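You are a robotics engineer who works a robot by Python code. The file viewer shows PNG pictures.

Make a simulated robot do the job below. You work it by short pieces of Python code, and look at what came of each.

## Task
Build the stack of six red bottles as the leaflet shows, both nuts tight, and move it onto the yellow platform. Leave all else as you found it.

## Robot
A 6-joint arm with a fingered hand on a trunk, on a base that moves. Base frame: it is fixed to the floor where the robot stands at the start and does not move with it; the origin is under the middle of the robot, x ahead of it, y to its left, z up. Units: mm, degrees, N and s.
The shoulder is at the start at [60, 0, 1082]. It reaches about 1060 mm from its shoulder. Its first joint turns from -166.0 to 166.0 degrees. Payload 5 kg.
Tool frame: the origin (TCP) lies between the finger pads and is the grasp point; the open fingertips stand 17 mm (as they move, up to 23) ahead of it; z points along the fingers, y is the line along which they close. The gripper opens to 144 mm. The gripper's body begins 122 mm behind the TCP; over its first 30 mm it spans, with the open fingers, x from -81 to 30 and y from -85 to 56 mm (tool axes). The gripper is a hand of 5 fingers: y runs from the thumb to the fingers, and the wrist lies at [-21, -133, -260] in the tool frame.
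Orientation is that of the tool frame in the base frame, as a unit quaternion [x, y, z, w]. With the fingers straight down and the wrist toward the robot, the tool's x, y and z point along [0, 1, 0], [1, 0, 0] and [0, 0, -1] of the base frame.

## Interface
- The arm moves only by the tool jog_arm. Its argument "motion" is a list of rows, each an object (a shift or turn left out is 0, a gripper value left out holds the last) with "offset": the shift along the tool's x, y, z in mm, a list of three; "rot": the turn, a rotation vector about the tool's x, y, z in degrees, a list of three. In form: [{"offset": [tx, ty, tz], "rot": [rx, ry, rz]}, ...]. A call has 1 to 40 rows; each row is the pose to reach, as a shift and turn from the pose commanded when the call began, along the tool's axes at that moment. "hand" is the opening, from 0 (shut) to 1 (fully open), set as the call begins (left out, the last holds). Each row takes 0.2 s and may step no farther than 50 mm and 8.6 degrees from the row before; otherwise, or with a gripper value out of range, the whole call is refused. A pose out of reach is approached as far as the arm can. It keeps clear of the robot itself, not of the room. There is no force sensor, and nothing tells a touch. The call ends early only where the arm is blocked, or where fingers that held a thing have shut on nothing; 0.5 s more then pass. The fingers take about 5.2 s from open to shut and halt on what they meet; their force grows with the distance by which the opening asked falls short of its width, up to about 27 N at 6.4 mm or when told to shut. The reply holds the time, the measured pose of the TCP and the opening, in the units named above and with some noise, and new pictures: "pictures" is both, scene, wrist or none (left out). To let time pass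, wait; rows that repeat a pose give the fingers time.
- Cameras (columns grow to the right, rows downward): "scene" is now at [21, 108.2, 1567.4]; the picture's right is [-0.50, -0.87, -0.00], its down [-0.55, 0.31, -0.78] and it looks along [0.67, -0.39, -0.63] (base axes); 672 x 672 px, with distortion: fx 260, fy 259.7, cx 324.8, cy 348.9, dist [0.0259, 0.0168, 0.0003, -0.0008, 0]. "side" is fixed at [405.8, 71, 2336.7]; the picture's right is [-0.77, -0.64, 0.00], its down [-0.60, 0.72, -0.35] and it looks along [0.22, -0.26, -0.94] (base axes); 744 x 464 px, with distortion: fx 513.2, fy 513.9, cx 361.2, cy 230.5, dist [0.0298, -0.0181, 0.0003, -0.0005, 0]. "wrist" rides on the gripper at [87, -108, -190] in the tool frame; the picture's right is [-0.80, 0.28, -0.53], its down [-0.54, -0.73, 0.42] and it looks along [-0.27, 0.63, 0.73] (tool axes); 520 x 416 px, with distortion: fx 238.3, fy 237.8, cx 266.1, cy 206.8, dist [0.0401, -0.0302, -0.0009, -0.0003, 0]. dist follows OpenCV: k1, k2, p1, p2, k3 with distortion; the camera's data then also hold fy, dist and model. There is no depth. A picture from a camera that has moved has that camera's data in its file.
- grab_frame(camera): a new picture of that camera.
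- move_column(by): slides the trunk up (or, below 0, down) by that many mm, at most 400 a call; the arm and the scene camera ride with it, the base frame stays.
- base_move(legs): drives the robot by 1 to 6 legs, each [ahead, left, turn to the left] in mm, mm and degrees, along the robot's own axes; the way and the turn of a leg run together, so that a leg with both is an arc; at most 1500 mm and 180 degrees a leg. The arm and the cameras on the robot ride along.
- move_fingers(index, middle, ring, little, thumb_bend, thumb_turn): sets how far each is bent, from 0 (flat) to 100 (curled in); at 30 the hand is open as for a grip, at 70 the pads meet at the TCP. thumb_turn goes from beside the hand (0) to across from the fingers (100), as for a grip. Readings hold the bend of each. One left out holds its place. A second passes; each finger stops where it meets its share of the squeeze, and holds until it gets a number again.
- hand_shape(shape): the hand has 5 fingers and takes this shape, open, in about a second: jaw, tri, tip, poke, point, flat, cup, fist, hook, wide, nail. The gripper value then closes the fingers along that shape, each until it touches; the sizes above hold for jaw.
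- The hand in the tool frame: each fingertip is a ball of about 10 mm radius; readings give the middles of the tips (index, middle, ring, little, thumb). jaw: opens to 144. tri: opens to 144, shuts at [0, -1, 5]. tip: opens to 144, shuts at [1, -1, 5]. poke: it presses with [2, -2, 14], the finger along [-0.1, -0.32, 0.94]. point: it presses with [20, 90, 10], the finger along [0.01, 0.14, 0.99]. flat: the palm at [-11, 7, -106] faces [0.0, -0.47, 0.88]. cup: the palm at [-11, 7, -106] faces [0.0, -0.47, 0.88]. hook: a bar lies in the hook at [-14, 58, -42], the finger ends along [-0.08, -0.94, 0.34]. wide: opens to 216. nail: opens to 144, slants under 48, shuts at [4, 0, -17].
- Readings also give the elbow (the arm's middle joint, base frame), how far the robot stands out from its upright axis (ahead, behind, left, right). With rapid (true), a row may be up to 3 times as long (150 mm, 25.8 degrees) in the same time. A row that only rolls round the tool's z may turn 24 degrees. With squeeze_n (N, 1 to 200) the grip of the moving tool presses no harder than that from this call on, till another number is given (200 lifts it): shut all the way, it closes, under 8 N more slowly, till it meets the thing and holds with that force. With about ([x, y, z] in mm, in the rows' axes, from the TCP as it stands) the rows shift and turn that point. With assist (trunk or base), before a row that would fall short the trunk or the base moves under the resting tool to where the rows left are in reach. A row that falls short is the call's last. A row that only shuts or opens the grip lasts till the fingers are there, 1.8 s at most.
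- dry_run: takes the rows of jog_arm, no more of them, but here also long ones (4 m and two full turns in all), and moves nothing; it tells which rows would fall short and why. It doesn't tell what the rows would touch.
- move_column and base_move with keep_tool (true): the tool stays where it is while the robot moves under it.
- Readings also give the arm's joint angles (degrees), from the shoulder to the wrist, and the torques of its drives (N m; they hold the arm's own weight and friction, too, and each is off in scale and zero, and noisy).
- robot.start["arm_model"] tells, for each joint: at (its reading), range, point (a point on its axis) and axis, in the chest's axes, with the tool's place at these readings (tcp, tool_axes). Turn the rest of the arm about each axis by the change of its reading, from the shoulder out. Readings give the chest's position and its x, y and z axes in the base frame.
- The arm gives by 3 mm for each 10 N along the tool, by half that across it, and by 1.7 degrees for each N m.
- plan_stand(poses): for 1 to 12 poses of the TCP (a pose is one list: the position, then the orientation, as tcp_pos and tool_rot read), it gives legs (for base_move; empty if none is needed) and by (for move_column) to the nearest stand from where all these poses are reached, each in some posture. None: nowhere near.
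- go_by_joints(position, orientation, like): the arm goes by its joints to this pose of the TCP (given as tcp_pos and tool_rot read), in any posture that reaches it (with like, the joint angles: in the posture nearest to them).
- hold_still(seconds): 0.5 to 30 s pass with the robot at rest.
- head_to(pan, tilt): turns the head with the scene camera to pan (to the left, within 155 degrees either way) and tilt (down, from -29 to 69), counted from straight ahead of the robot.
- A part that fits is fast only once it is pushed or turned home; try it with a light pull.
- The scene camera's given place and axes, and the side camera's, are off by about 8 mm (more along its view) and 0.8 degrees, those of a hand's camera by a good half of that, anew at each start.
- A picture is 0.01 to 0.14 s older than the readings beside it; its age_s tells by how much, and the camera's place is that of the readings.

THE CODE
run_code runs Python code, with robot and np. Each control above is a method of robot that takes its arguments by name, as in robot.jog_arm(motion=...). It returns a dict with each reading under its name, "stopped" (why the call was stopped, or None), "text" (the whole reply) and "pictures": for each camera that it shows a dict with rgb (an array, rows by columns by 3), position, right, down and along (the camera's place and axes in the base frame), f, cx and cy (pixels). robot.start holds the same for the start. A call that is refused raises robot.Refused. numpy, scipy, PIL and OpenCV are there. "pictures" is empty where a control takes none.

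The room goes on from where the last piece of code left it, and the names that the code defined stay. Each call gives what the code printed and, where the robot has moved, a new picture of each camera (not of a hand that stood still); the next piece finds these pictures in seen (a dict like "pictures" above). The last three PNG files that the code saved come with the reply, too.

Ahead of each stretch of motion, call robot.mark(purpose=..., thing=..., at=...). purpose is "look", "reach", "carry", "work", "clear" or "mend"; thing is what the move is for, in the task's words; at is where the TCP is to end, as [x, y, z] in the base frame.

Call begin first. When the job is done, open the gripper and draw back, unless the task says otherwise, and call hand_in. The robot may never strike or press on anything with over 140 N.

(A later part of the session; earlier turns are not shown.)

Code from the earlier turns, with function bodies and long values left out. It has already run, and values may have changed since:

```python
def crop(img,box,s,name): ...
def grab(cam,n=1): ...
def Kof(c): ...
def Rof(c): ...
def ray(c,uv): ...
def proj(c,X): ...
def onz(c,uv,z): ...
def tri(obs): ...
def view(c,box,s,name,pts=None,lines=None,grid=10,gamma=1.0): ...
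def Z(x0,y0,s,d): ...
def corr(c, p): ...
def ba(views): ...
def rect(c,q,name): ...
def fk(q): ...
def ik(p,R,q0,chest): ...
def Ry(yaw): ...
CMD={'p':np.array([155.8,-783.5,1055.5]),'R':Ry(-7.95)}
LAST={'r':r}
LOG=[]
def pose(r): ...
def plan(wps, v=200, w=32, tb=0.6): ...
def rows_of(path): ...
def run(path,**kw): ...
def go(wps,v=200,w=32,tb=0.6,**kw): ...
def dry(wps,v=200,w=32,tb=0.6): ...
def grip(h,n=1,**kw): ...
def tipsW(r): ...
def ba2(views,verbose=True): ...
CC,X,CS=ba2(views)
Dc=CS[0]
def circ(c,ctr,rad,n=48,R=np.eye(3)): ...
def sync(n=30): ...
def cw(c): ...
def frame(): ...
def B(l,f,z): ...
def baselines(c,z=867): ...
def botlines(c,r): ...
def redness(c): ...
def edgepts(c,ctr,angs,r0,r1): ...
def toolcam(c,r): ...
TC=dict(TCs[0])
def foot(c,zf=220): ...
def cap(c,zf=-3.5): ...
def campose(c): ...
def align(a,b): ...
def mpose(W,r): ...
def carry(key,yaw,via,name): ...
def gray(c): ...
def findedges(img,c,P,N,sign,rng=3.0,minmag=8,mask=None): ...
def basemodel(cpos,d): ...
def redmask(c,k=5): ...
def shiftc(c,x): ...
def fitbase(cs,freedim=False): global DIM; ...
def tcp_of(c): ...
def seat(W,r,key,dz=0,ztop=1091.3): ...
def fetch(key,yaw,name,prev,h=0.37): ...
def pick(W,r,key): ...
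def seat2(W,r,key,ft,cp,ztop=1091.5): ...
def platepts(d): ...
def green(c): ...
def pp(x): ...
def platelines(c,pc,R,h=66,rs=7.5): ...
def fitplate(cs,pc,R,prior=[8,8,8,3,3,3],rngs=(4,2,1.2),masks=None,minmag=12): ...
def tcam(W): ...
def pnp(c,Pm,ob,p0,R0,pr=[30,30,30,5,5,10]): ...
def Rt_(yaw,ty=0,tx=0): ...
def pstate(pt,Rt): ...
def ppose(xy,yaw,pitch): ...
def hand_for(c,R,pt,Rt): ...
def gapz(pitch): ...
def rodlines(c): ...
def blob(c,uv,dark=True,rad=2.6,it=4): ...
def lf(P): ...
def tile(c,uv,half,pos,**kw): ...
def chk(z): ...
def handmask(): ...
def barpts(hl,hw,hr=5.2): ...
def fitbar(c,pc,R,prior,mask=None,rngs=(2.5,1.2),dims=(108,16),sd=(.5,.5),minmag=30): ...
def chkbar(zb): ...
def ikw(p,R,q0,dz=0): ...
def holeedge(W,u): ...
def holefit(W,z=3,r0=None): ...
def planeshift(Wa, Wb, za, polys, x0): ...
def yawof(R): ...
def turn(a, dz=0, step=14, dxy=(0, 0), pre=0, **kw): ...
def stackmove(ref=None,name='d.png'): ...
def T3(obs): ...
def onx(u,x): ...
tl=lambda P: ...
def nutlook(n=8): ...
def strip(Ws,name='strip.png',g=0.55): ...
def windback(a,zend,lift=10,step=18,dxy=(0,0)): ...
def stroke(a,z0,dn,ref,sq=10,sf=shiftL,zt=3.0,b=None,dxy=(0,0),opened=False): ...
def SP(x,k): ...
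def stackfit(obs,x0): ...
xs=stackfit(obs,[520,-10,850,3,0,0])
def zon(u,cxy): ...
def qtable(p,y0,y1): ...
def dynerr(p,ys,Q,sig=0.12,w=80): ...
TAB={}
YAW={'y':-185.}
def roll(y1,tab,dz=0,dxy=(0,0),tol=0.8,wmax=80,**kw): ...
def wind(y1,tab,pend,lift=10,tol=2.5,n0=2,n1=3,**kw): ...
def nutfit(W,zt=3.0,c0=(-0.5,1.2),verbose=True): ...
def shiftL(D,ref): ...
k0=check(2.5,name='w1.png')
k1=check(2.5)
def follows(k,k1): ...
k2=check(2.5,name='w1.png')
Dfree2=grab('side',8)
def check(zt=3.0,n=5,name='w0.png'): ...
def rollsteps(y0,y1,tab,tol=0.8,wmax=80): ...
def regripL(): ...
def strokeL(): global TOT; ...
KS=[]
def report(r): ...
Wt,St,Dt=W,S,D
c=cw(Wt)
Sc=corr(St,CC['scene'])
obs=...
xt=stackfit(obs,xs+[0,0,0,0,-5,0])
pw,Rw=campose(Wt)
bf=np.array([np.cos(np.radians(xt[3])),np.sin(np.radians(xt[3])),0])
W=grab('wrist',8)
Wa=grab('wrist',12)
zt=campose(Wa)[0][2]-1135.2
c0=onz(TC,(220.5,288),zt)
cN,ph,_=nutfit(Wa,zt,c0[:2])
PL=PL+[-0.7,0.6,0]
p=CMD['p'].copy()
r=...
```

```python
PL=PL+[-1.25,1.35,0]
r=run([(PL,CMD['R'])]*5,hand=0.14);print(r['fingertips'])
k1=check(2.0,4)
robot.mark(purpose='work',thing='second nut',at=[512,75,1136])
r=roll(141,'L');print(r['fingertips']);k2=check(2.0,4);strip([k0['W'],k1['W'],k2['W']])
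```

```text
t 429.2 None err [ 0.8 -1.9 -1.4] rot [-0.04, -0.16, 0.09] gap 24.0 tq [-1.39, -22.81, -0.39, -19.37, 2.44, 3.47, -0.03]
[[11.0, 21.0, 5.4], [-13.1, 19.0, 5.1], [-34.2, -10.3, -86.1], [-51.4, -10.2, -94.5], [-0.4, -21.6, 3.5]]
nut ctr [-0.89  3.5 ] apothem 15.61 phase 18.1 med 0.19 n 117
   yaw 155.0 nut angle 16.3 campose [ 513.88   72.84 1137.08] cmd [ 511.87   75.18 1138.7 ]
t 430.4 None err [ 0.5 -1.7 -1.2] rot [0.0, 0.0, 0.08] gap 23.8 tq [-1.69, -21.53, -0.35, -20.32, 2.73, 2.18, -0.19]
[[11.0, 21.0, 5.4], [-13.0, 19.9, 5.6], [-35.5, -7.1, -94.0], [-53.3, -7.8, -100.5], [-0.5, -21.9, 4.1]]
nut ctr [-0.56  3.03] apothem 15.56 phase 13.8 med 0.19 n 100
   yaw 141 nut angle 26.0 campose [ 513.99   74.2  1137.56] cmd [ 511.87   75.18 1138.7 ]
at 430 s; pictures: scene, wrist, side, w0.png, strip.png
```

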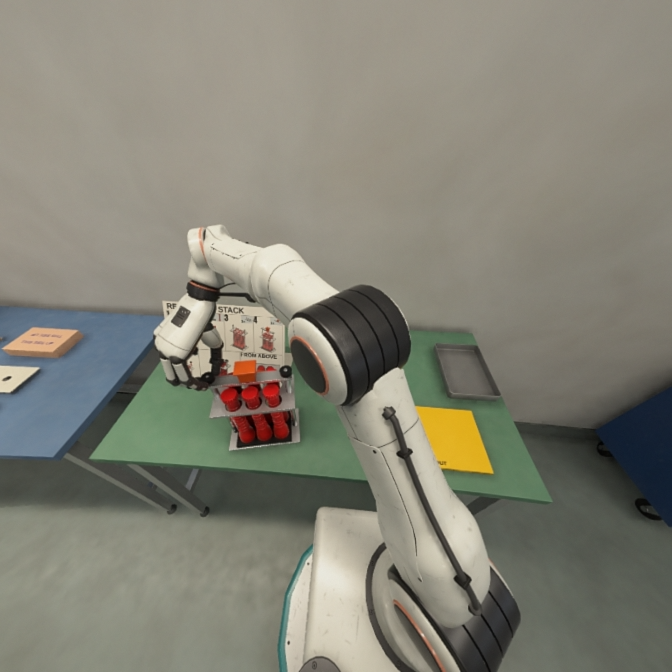

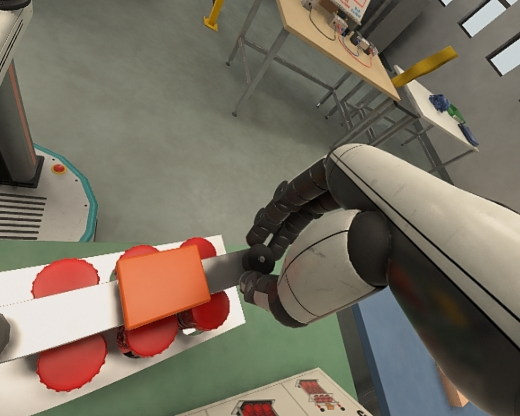

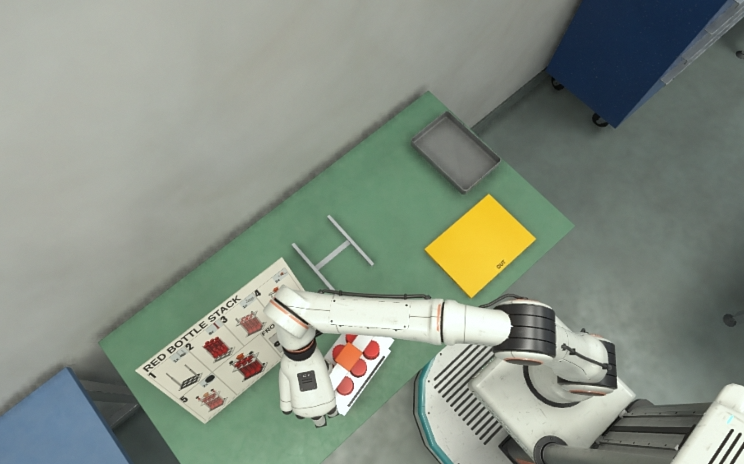

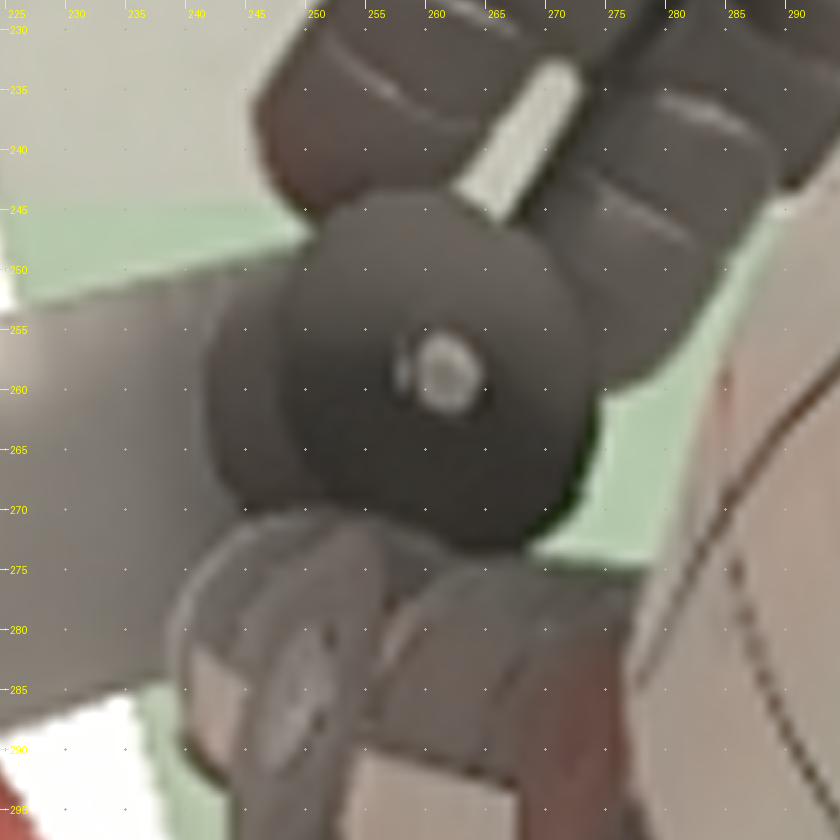

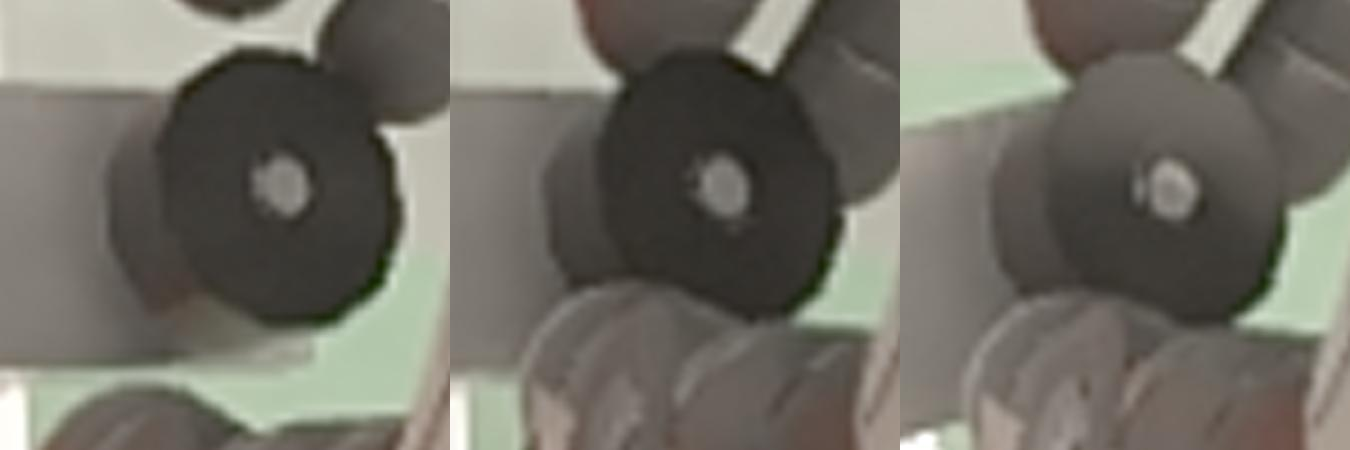

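```python
def tipsok():
    t=np.array(LAST['r']['fingertips']);print('   tips',t[[0,1,4],:2].tolist());return abs(t[4,0])<2.8 and abs(t[0,1]-t[1,1])<3.5 and not LAST['r']['stopped']
def follows(k,k1): return abs((k['ph']-k1['ph']+15)%30-15)<6 and np.linalg.norm((k['c']-k1['c'])[:2])<2.2 and k['m']<0.35
ks=[k2]
for y,dz,dxy in ((96,-0.2,(0.8,-0.8)),(51,-0.2,(0,0)),(6,-0.2,(-0.3,0.2)),(-40,-0.2,(-0.3,0.2))):
    r=roll(y,'L',dz=dz,dxy=dxy);k=check(2.0,4);ok=tipsok() and follows(k,ks[-1]);ks.append(k)
    if not ok: print('STOP');break
strip([k['W'] for k in ks])
```

```text
t 432.5 None err [-0.7 -1.7 -0.8] rot [0.01, -0.11, 0.31] gap 23.8 tq [1.06, -17.96, -0.48, -23.99, 1.93, -0.53, -0.26]
nut ctr [-0.18  3.15] apothem 15.51 phase 18.4 med 0.11 n 114
   yaw 96 nut angle 15.6 campose [ 513.78   72.57 1136.6 ] cmd [ 512.67   74.38 1138.5 ]
   tips [[11.8, 21.4], [-13.0, 19.9], [-0.5, -21.9]]
t 434.2 None err [-0.9 -1.5 -0.7] rot [0.5, -0.3, 0.1] gap 23.8 tq [-0.58, -15.62, -0.42, -26.59, 0.57, -3.97, 0.02]
nut ctr [-0.25  2.55] apothem 15.63 phase 16.3 med 0.18 n 95
   yaw 51 nut angle 28.5 campose [ 512.59   71.8  1136.56] cmd [ 512.67   74.38 1138.3 ]
   tips [[12.4, 21.0], [-13.3, 18.6], [-0.5, -21.9]]
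t 436.1 None err [-1.3 -1.5  0.7] rot [0.59, -0.37, -0.16] gap 23.8 tq [0.12, -16.2, -0.11, -25.89, -2.3, -2.7, 0.05]
nut ctr [-0.77  2.71] apothem 15.65 phase 15.9 med 0.20 n 110
   yaw 6 nut angle 13.1 campose [ 512.34   74.65 1138.24] cmd [ 512.37   74.58 1138.1 ]
   tips [[12.4, 21.0], [-13.3, 18.6], [-0.5, -21.9]]
t 437.7 None err [-1.1 -1.2  0.4] rot [0.35, -0.47, 0.41] gap 24.2 tq [1.81, -19.5, -0.37, -22.28, -3.69, -1.32, 0.05]
nut ctr [-1.04  2.48] apothem 15.63 phase 18.3 med 0.16 n 118
   yaw -40 nut angle 1.6 campose [ 510.31   74.51 1137.77] cmd [ 512.07   74.78 1137.9 ]
   tips [[12.4, 21.0], [-13.3, 18.6], [-1.0, -22.9]]
at 438 s; pictures: scene, wrist, side, w0.png, strip.png
```

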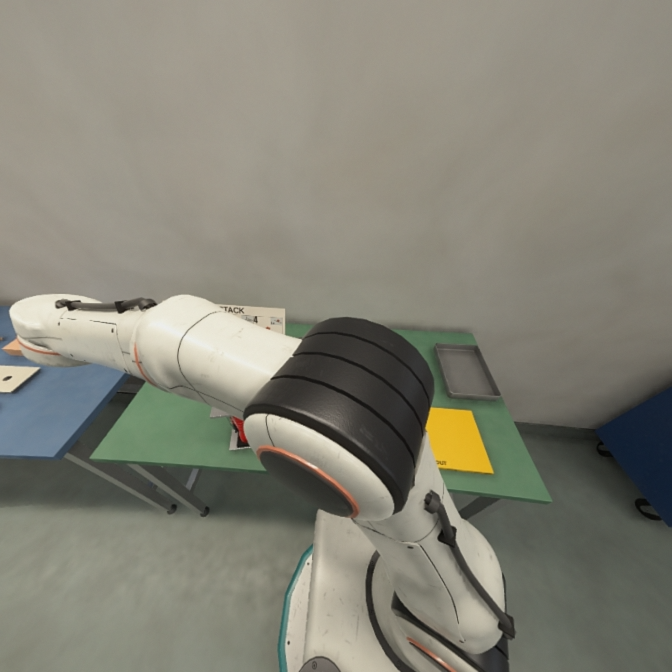

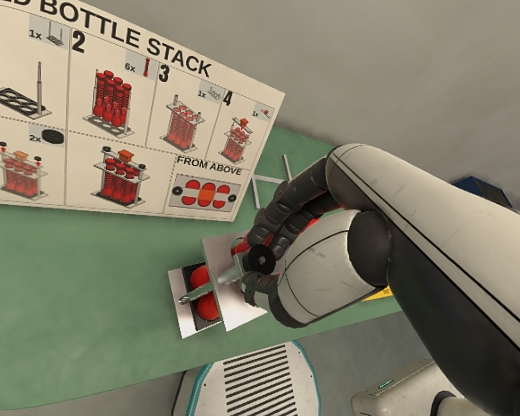

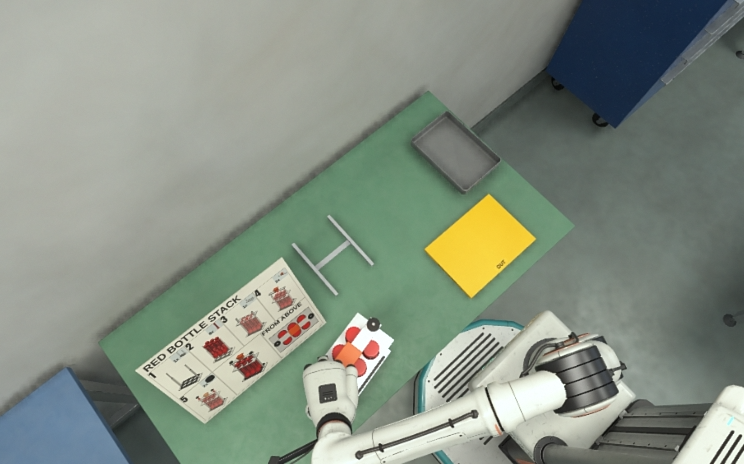

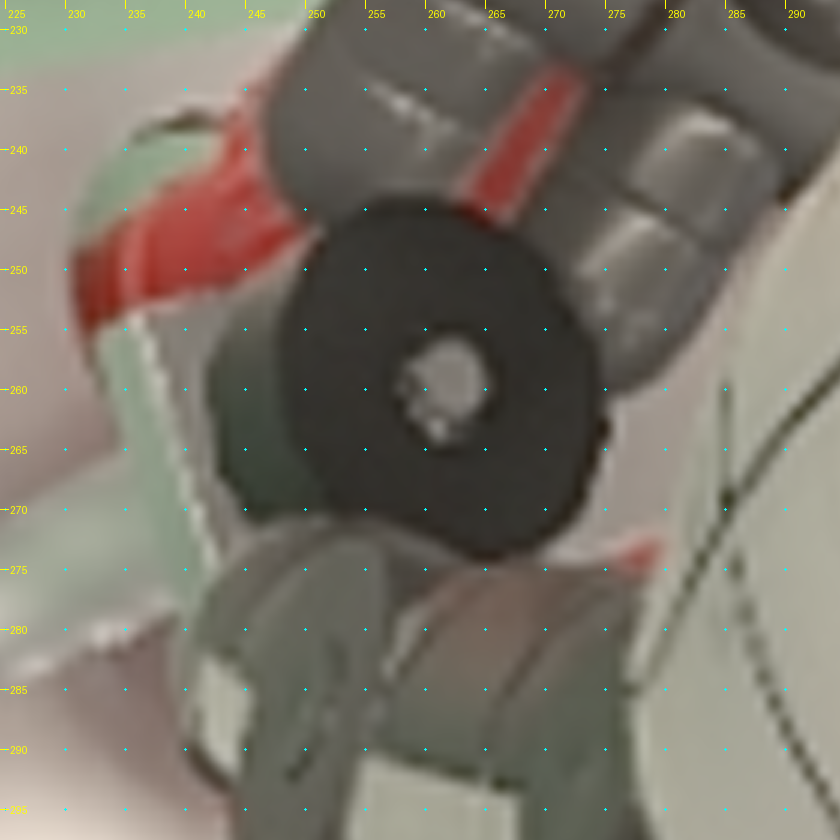

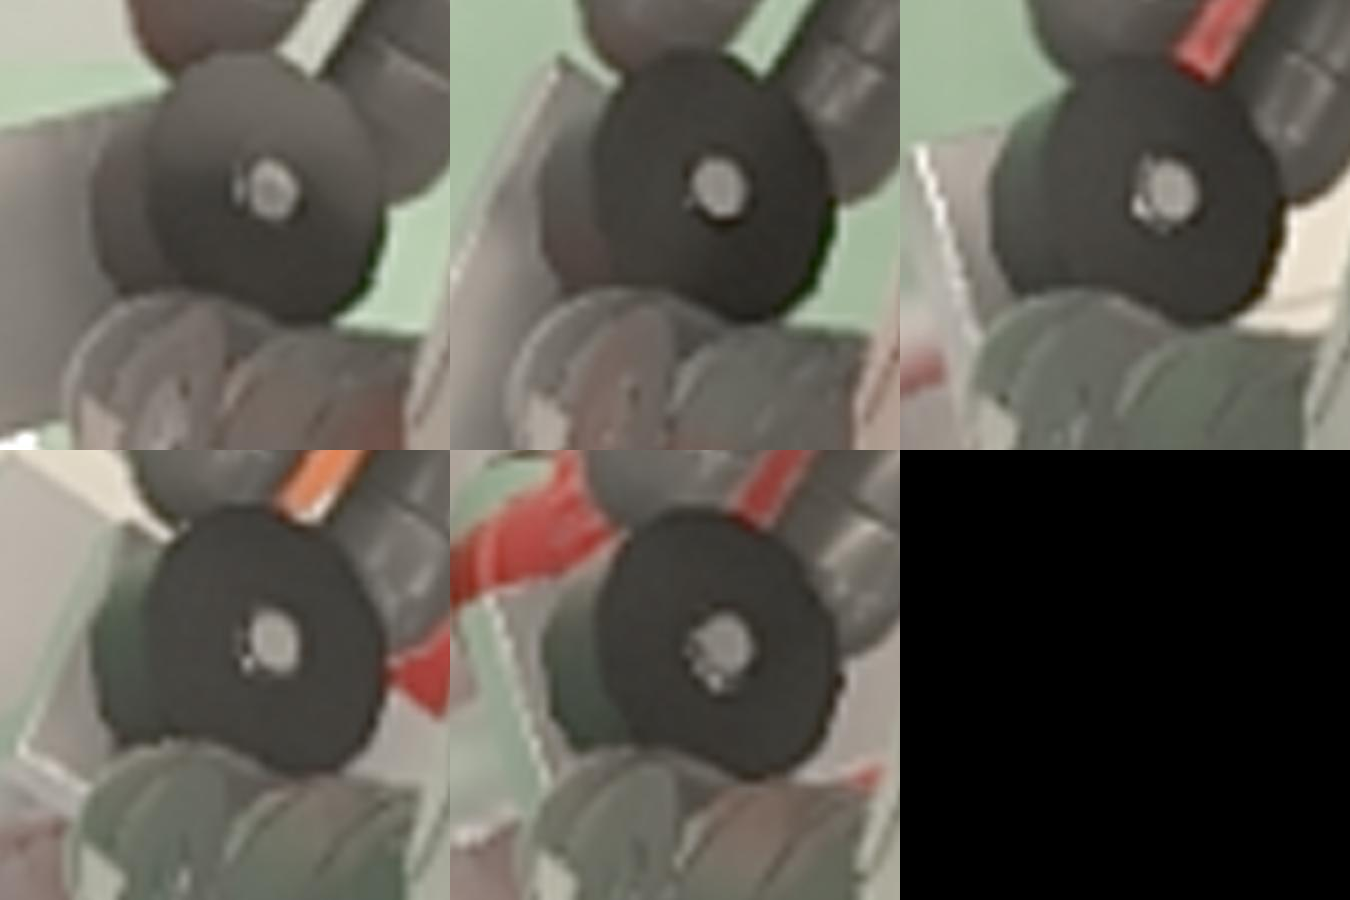

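```python
AX=np.array([512.3,74.5,0]);aT=np.array([0,1.2,0])
def onax(y,z): return AX-Ry(y)@aT+[0,0,z]
def rollA(y1,dz=0,tol=0.9,wmax=80,**kw):
    y0=YAW['y'];o=rollsteps(y0,y1,'L',tol,wmax);z=CMD['p'][2]
    r=run([(onax(y,z+dz*(y-y0)/(y1-y0)),Ry(y)) for y in o],**kw);YAW['y']=y1 if not r['stopped'] else yawof(CMD['R']);return r
def regripL(z,y=155):
    grip(0.29,1);wind(y,'L',onax(y,z),lift=10,tol=3.5)
    k=check(2.0,4,'w1.png')
    assert np.linalg.norm(k['c'][:2]-[-1,3.5])<2.5 and k['m']<0.3,'nut not centred'
    grip(0.14,1);tipsok();return k
KS=[]
try:
    for z in (1137.7,1136.9):
        k0=regripL(z);rollA(-40,dz=-0.8);k=check(2.0,4);KS+=[k0,k]
        assert tipsok() and follows(k,k0),'slip'
finally:
    if KS: strip([k['W'] for k in KS])
```

```text
t 439.2 None err [ 1.8  0.6 -0.3] rot [0.1, -0.21, 0.31] gap 41.5 tq [-0.45, -18.64, -0.44, -20.43, -2.47, -0.49, -0.12]
t 443.2 None err [ 1.1 -2.1 -0.9] rot [0.19, 0.12, 0.09] gap 41.7 tq [-0.31, -22.41, -0.49, -19.91, 1.86, 2.81, -0.06]
nut ctr [-1.51  5.6 ] apothem 15.62 phase 0.3 med 0.09 n 107
   yaw 155 nut angle 28.5 campose [ 515.32   73.54 1135.85] cmd [ 513.39   73.99 1137.7 ]
t 444.5 None err [ 0.6 -1.9 -1.3] rot [0.19, 0.12, 0.09] gap 26.1 tq [0.77, -23.79, 0.03, -20.47, 1.68, 2.28, -0.06]
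   tips [[11.5, 20.7], [-13.3, 21.7], [0.7, -20.6]]
t 449.6 None err [2.8 0.1 1.7] rot [0.14, -0.57, 0.05] gap 15.1 tq [-0.87, -18.93, -0.34, -17.89, -1.76, 0.74, -0.34]
nut ctr [-2.57 -1.15] apothem 15.40 phase 2.4 med 0.67 n 53
   yaw -40 nut angle 15.7 campose [ 512.49   74.96 1137.77] cmd [ 511.38   75.27 1136.9 ]
   tips [[11.0, 13.4], [-13.7, 12.7], [5.6, -9.3]]
Traceback (most recent call last):
  File "code139", line 15, in <module>
    assert tipsok() and follows(k,k0),'slip'
           ^^^^^^^^^^^^^^^^^^^^^^^^^^
AssertionError: slip
at 450 s; pictures: scene, wrist, side, w1.png, w0.png, strip.png
```

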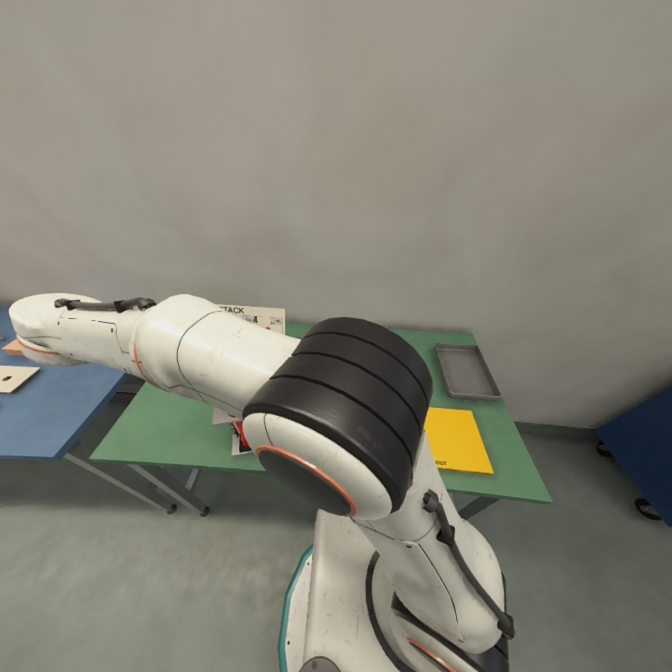

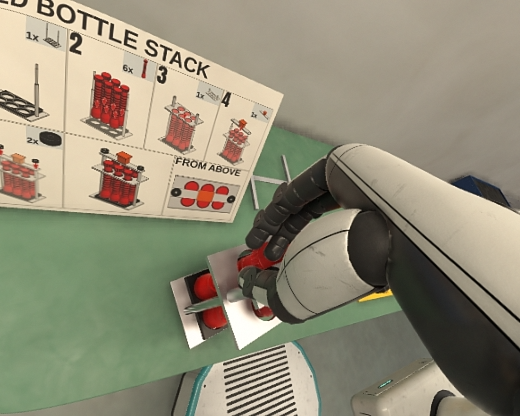

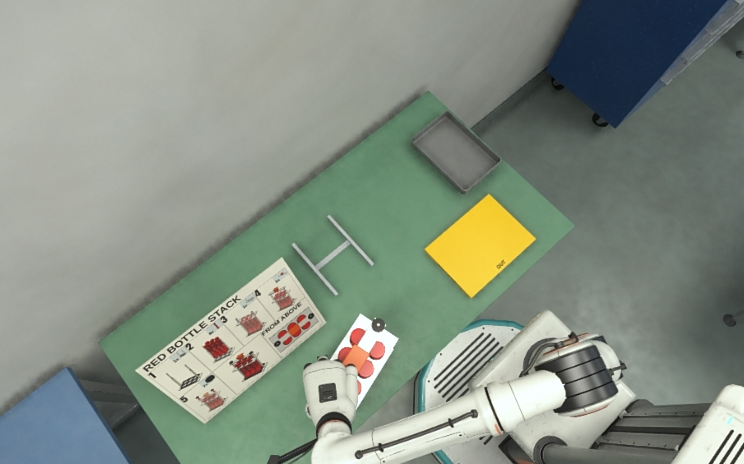

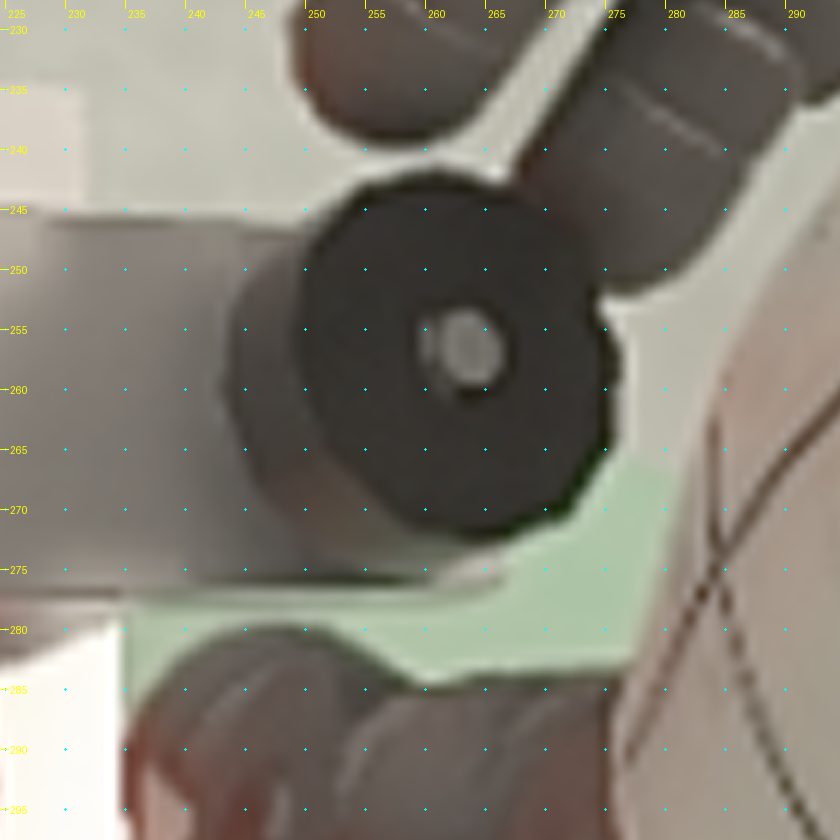

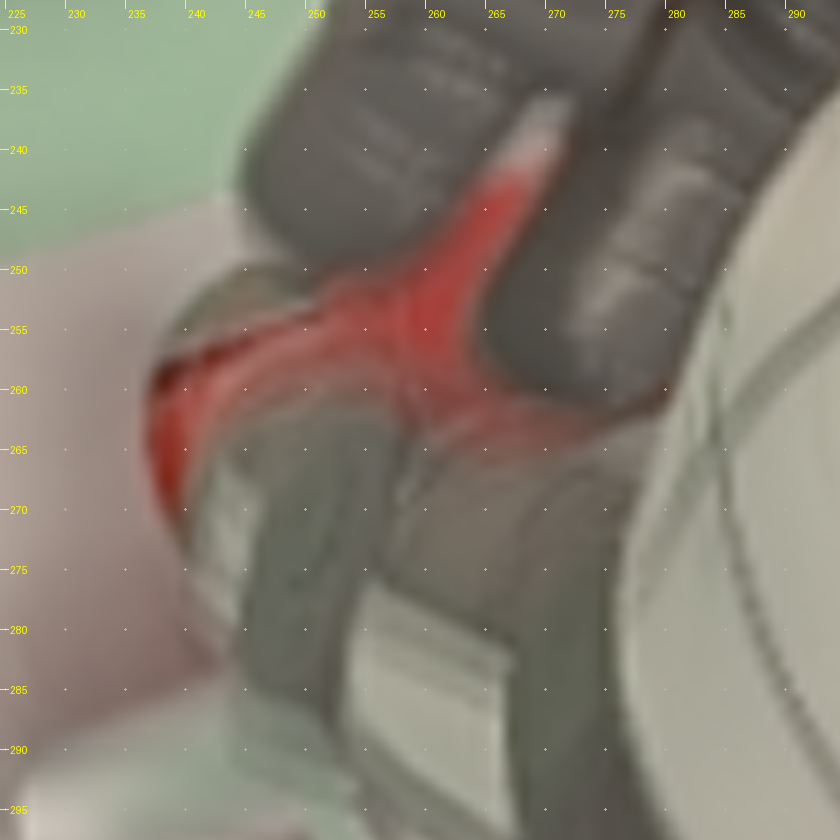

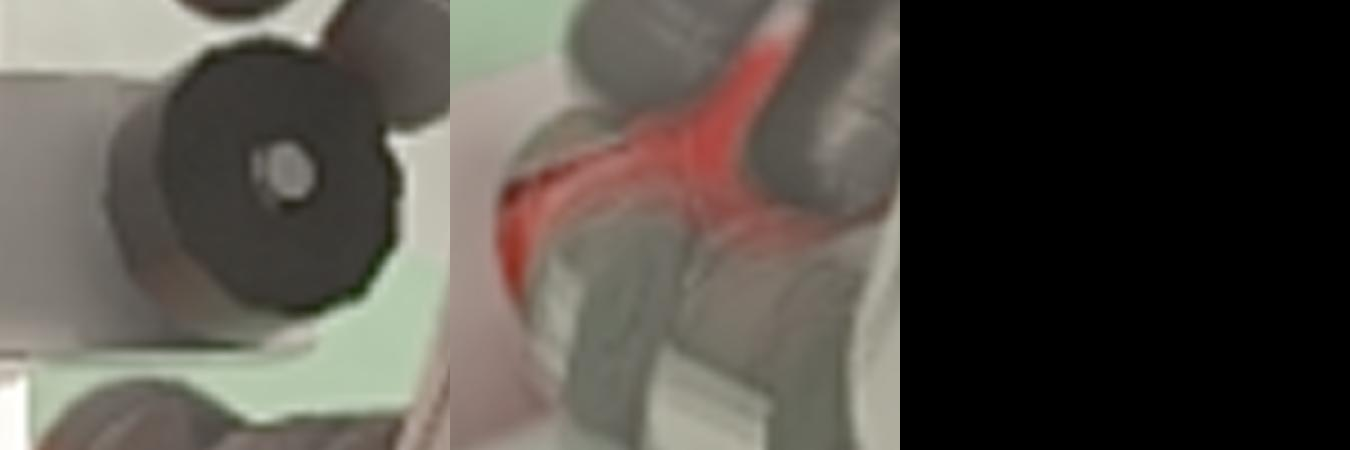

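```python
W=grab('wrist',8);S=grab('scene',10);D=grab('side',8);Wt,St,Dt=W,S,D
view(W,(160,220,310,360),7,'w.png',grid=10,gamma=0.8)
view(S,(200,395,270,465),12,'s.png',grid=10,gamma=0.8)
view(D,(300,305,410,425),8,'d.png',grid=10)
print(robot.dry_run(motion=[{'offset':[0,0,0]}])['text'],CMD['p'])
```

```text
every row is in reach
fingertips at the last pose, as now bent (base frame): [[535.0, 71.0, 1130.0], [519.0, 53.0, 1131.0], [481.0, 54.0, 1215.0], [469.0, 42.0, 1224.0], [493.0, 90.0, 1131.0]] [ 511.38   75.27 1136.9 ]
at 452 s; pictures: scene, wrist, side, w.png, s.png, d.png
```

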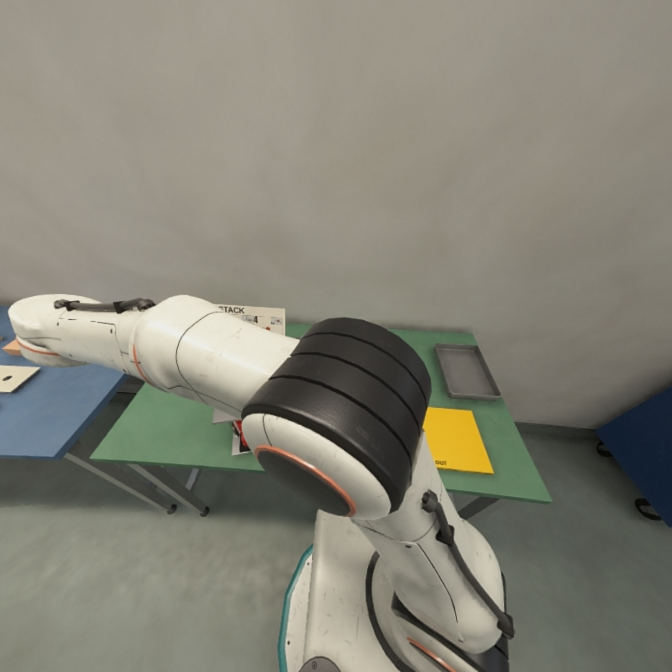

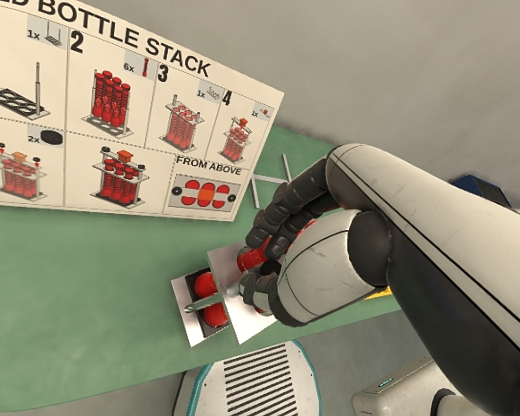

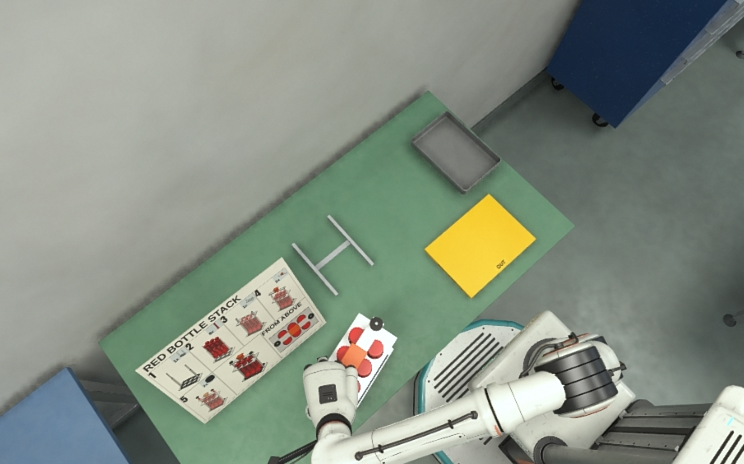

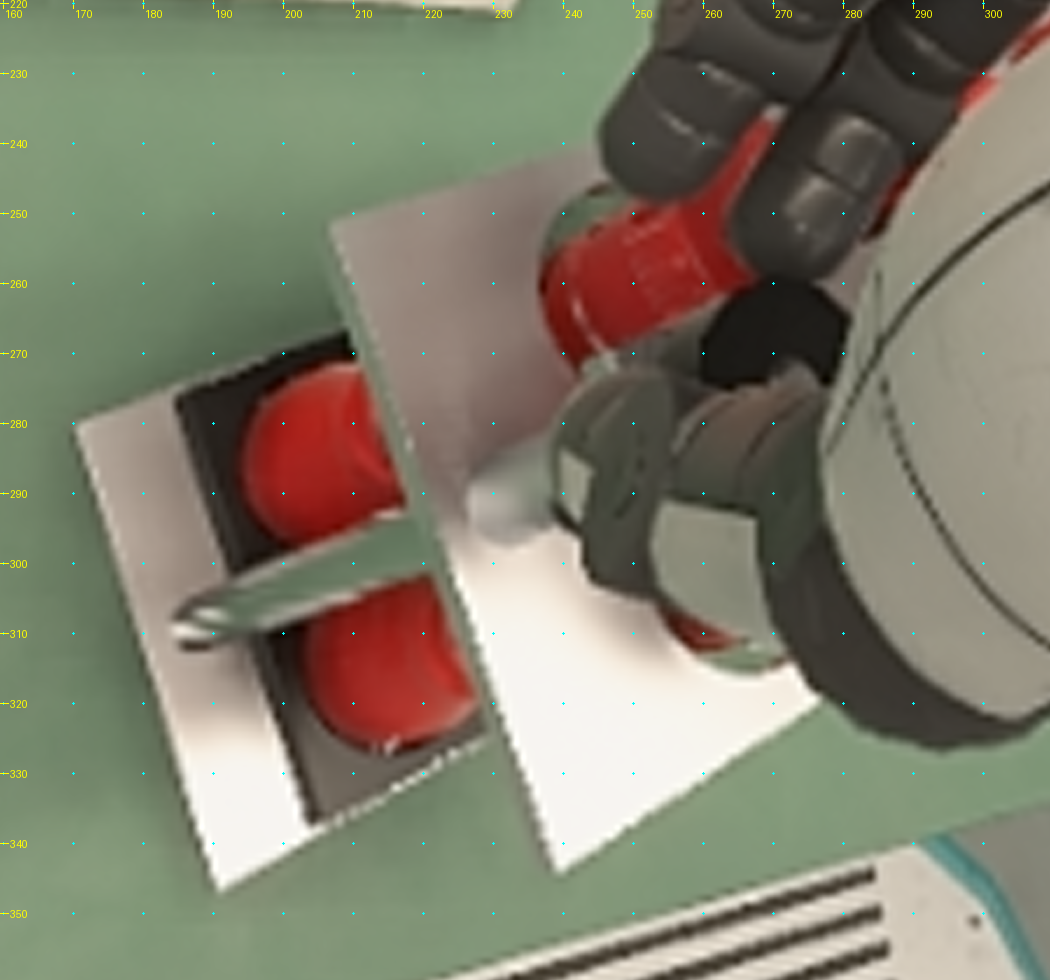

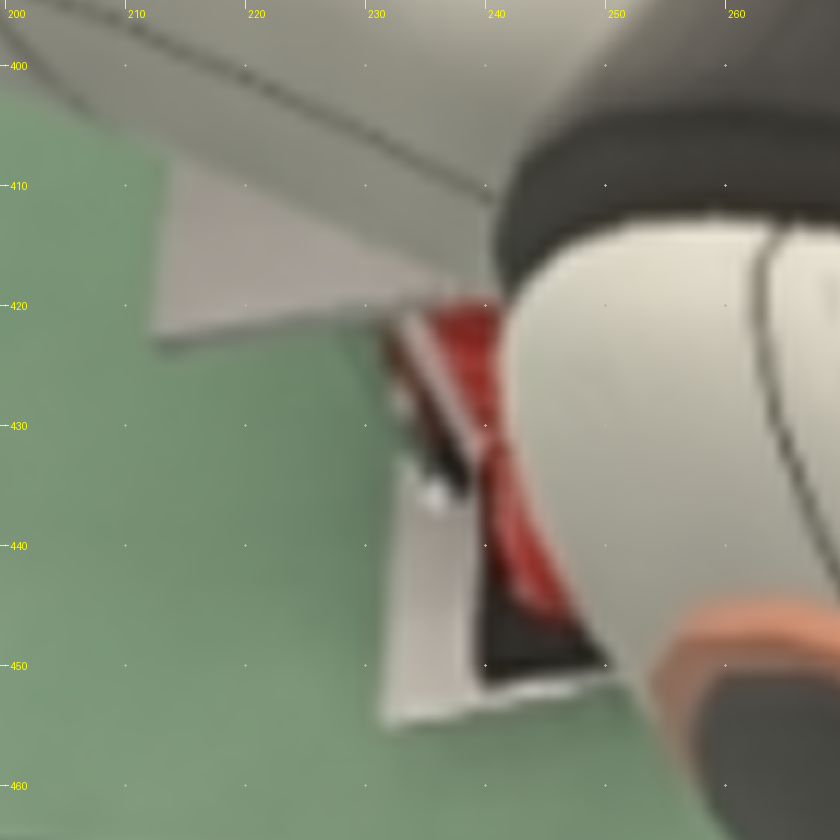

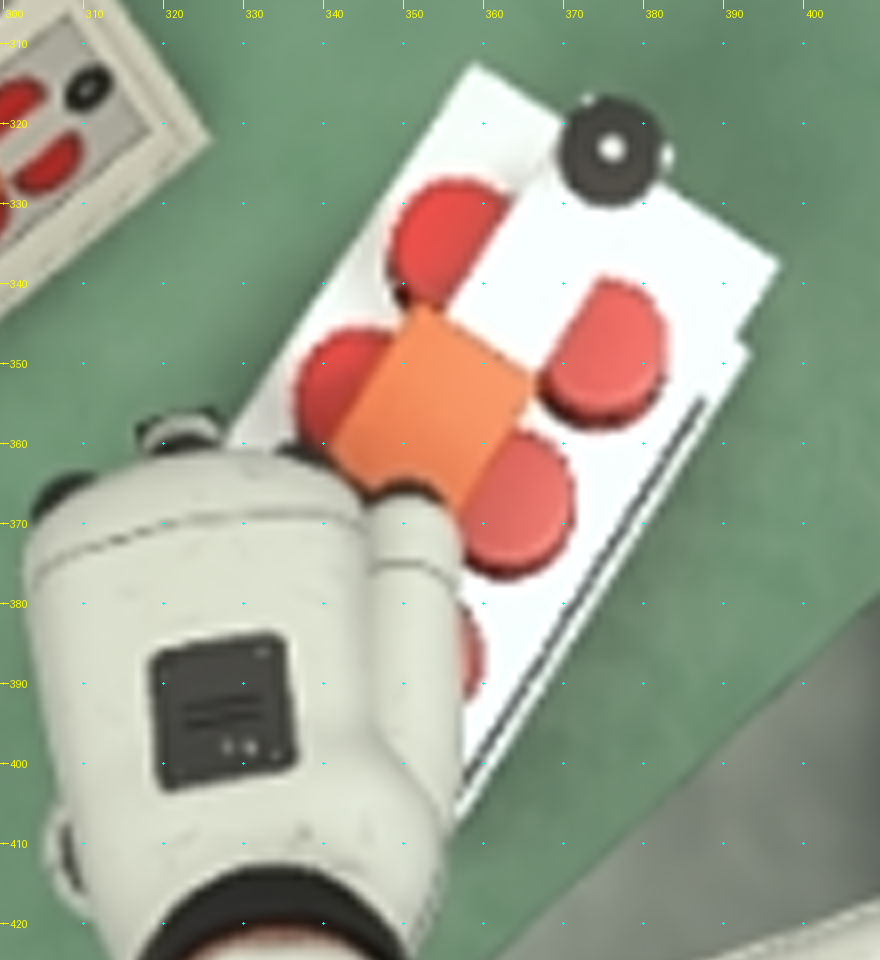

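```python
W=grab('wrist',8);S=grab('scene',10);D=grab('side',8);print(np.abs(D['rgb']-Dt['rgb']).mean(),np.abs(W['rgb']-Wt['rgb']).mean());Wt,St,Dt=W,S,D
c=cw(Wt);Sc=corr(St,CC['scene'])
obs=[(c,dict(bFL=(170,279.7),bNL=(190.6,347),pFL=(206.6,251.2),pNL=(239.2,344.3))),
(Sc,dict(bNL=(231.3,454.3),pNL=(212,422.5))),
(Dc,dict(pFR=(358.8,312.5),pNR=(397.2,337.6),bNR=(393.4,348.7),rR=(376.1,323.1),hFR=(352.3,342.3),hNR=(367.2,352)))]
xs=stackfit(obs,xs);pw,Rw=campose(Wt)
for k in ('rL','hNL','hFL','bNL','bFL','bNR','bFR'): print(k,np.round(SP(xs,k),1).tolist(),'tool',np.round(Rw.T@(SP(xs,k)-pw),1).tolist())
view(W,(160,220,310,360),7,'w.png',grid=10,gamma=0.8,lines=[circ(c,SP(xs,'rL')-[0,0,2],15.7)],pts=[proj(c,SP(xs,k)) for k in ('bFL','bNL','pFL','pNL')])
```

```text
0.3102091637313064 7.149252265162722
pose [508.01, -22.7, 849.15, 7.15, -0.03, 0.12] rms 0.31
rL [496.2, 70.0, 1136.9] tool [-16.3, -7.4, -0.6]
hNL [484.5, -1.1, 1160.2] tool [-78.1, 29.3, -24.2]
hFL [525.1, 4.0, 1160.2] tool [-48.1, 57.2, -24.0]
bNL [436.0, 77.1, 856.3] tool [-51.8, -58.8, 279.6]
bFL [553.1, 91.8, 856.4] tool [34.7, 21.4, 280.4]
bNR [462.9, -137.2, 855.9] tool [-198.7, 99.6, 279.3]
bFR [580.0, -122.5, 856.0] tool [-112.2, 179.8, 280.1]
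at 452 s; pictures: w.png
```

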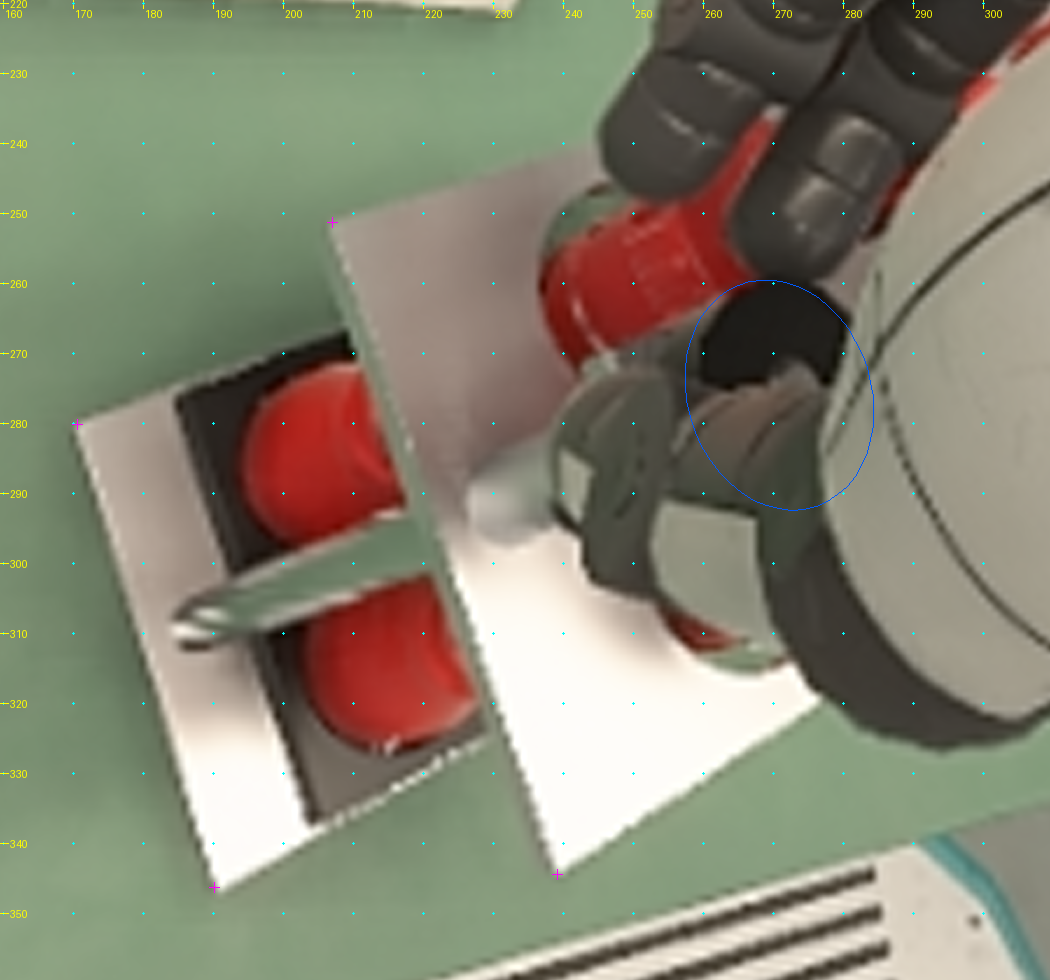

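```python
ys,Q,E=qtable(SP(xs,'rL'),-60,100);TAB['L']=(ys,Q,E,dynerr(None,ys,Q))
AX=np.r_[(CMD['p']+CMD['R']@[-16.5,-9.7,0])[:2],0]+[0.7,0.5,0];aT=np.zeros(3)
robot.mark(purpose='mend',thing='second nut',at=[float(AX[0]),float(AX[1]),1139])
r=grip(0.29,1)
r=wind(58,'L',onax(58,1152),lift=24,n0=5,n1=3,tol=2.5)
W=grab('wrist',6);cN,ph,m=nutfit(W,17.4,(-1,2.5));print(campose(W)[0],'angle',(ph-58+7.15)%30)
u=blob(W,proj(TC,cN-[0,0,1.8]),False,3.6);print('rod out',17.4-zon(u,cN)[0])
view(W,(215,228,295,308),12,'w0.png',grid=5,gamma=0.6);Dref=grab('side',6);view(Dref,(300,305,410,425),8,'d.png',grid=10)
```

```text
t 452.8 None err [ 0.  -1.8 -0.4] rot [0.1, -0.21, 0.16] gap 43.0 tq [-0.36, -19.03, -0.2, -19.92, -2.34, -0.65, -0.11]
t 455.7 None err [-1.  -0.9  0.3] rot [0.05, -0.25, 0.31] gap 42.5 tq [-0.13, -14.18, -0.45, -23.52, 0.71, -2.13, -0.05]
nut ctr [-2.34  1.74] apothem 15.63 phase 4.3 med 0.16 n 107
[ 494.45   67.26 1150.86] angle 13.402857922383838
rod out -4.800000000000001
at 456 s; pictures: scene, wrist, side, w0.png, d.png
```

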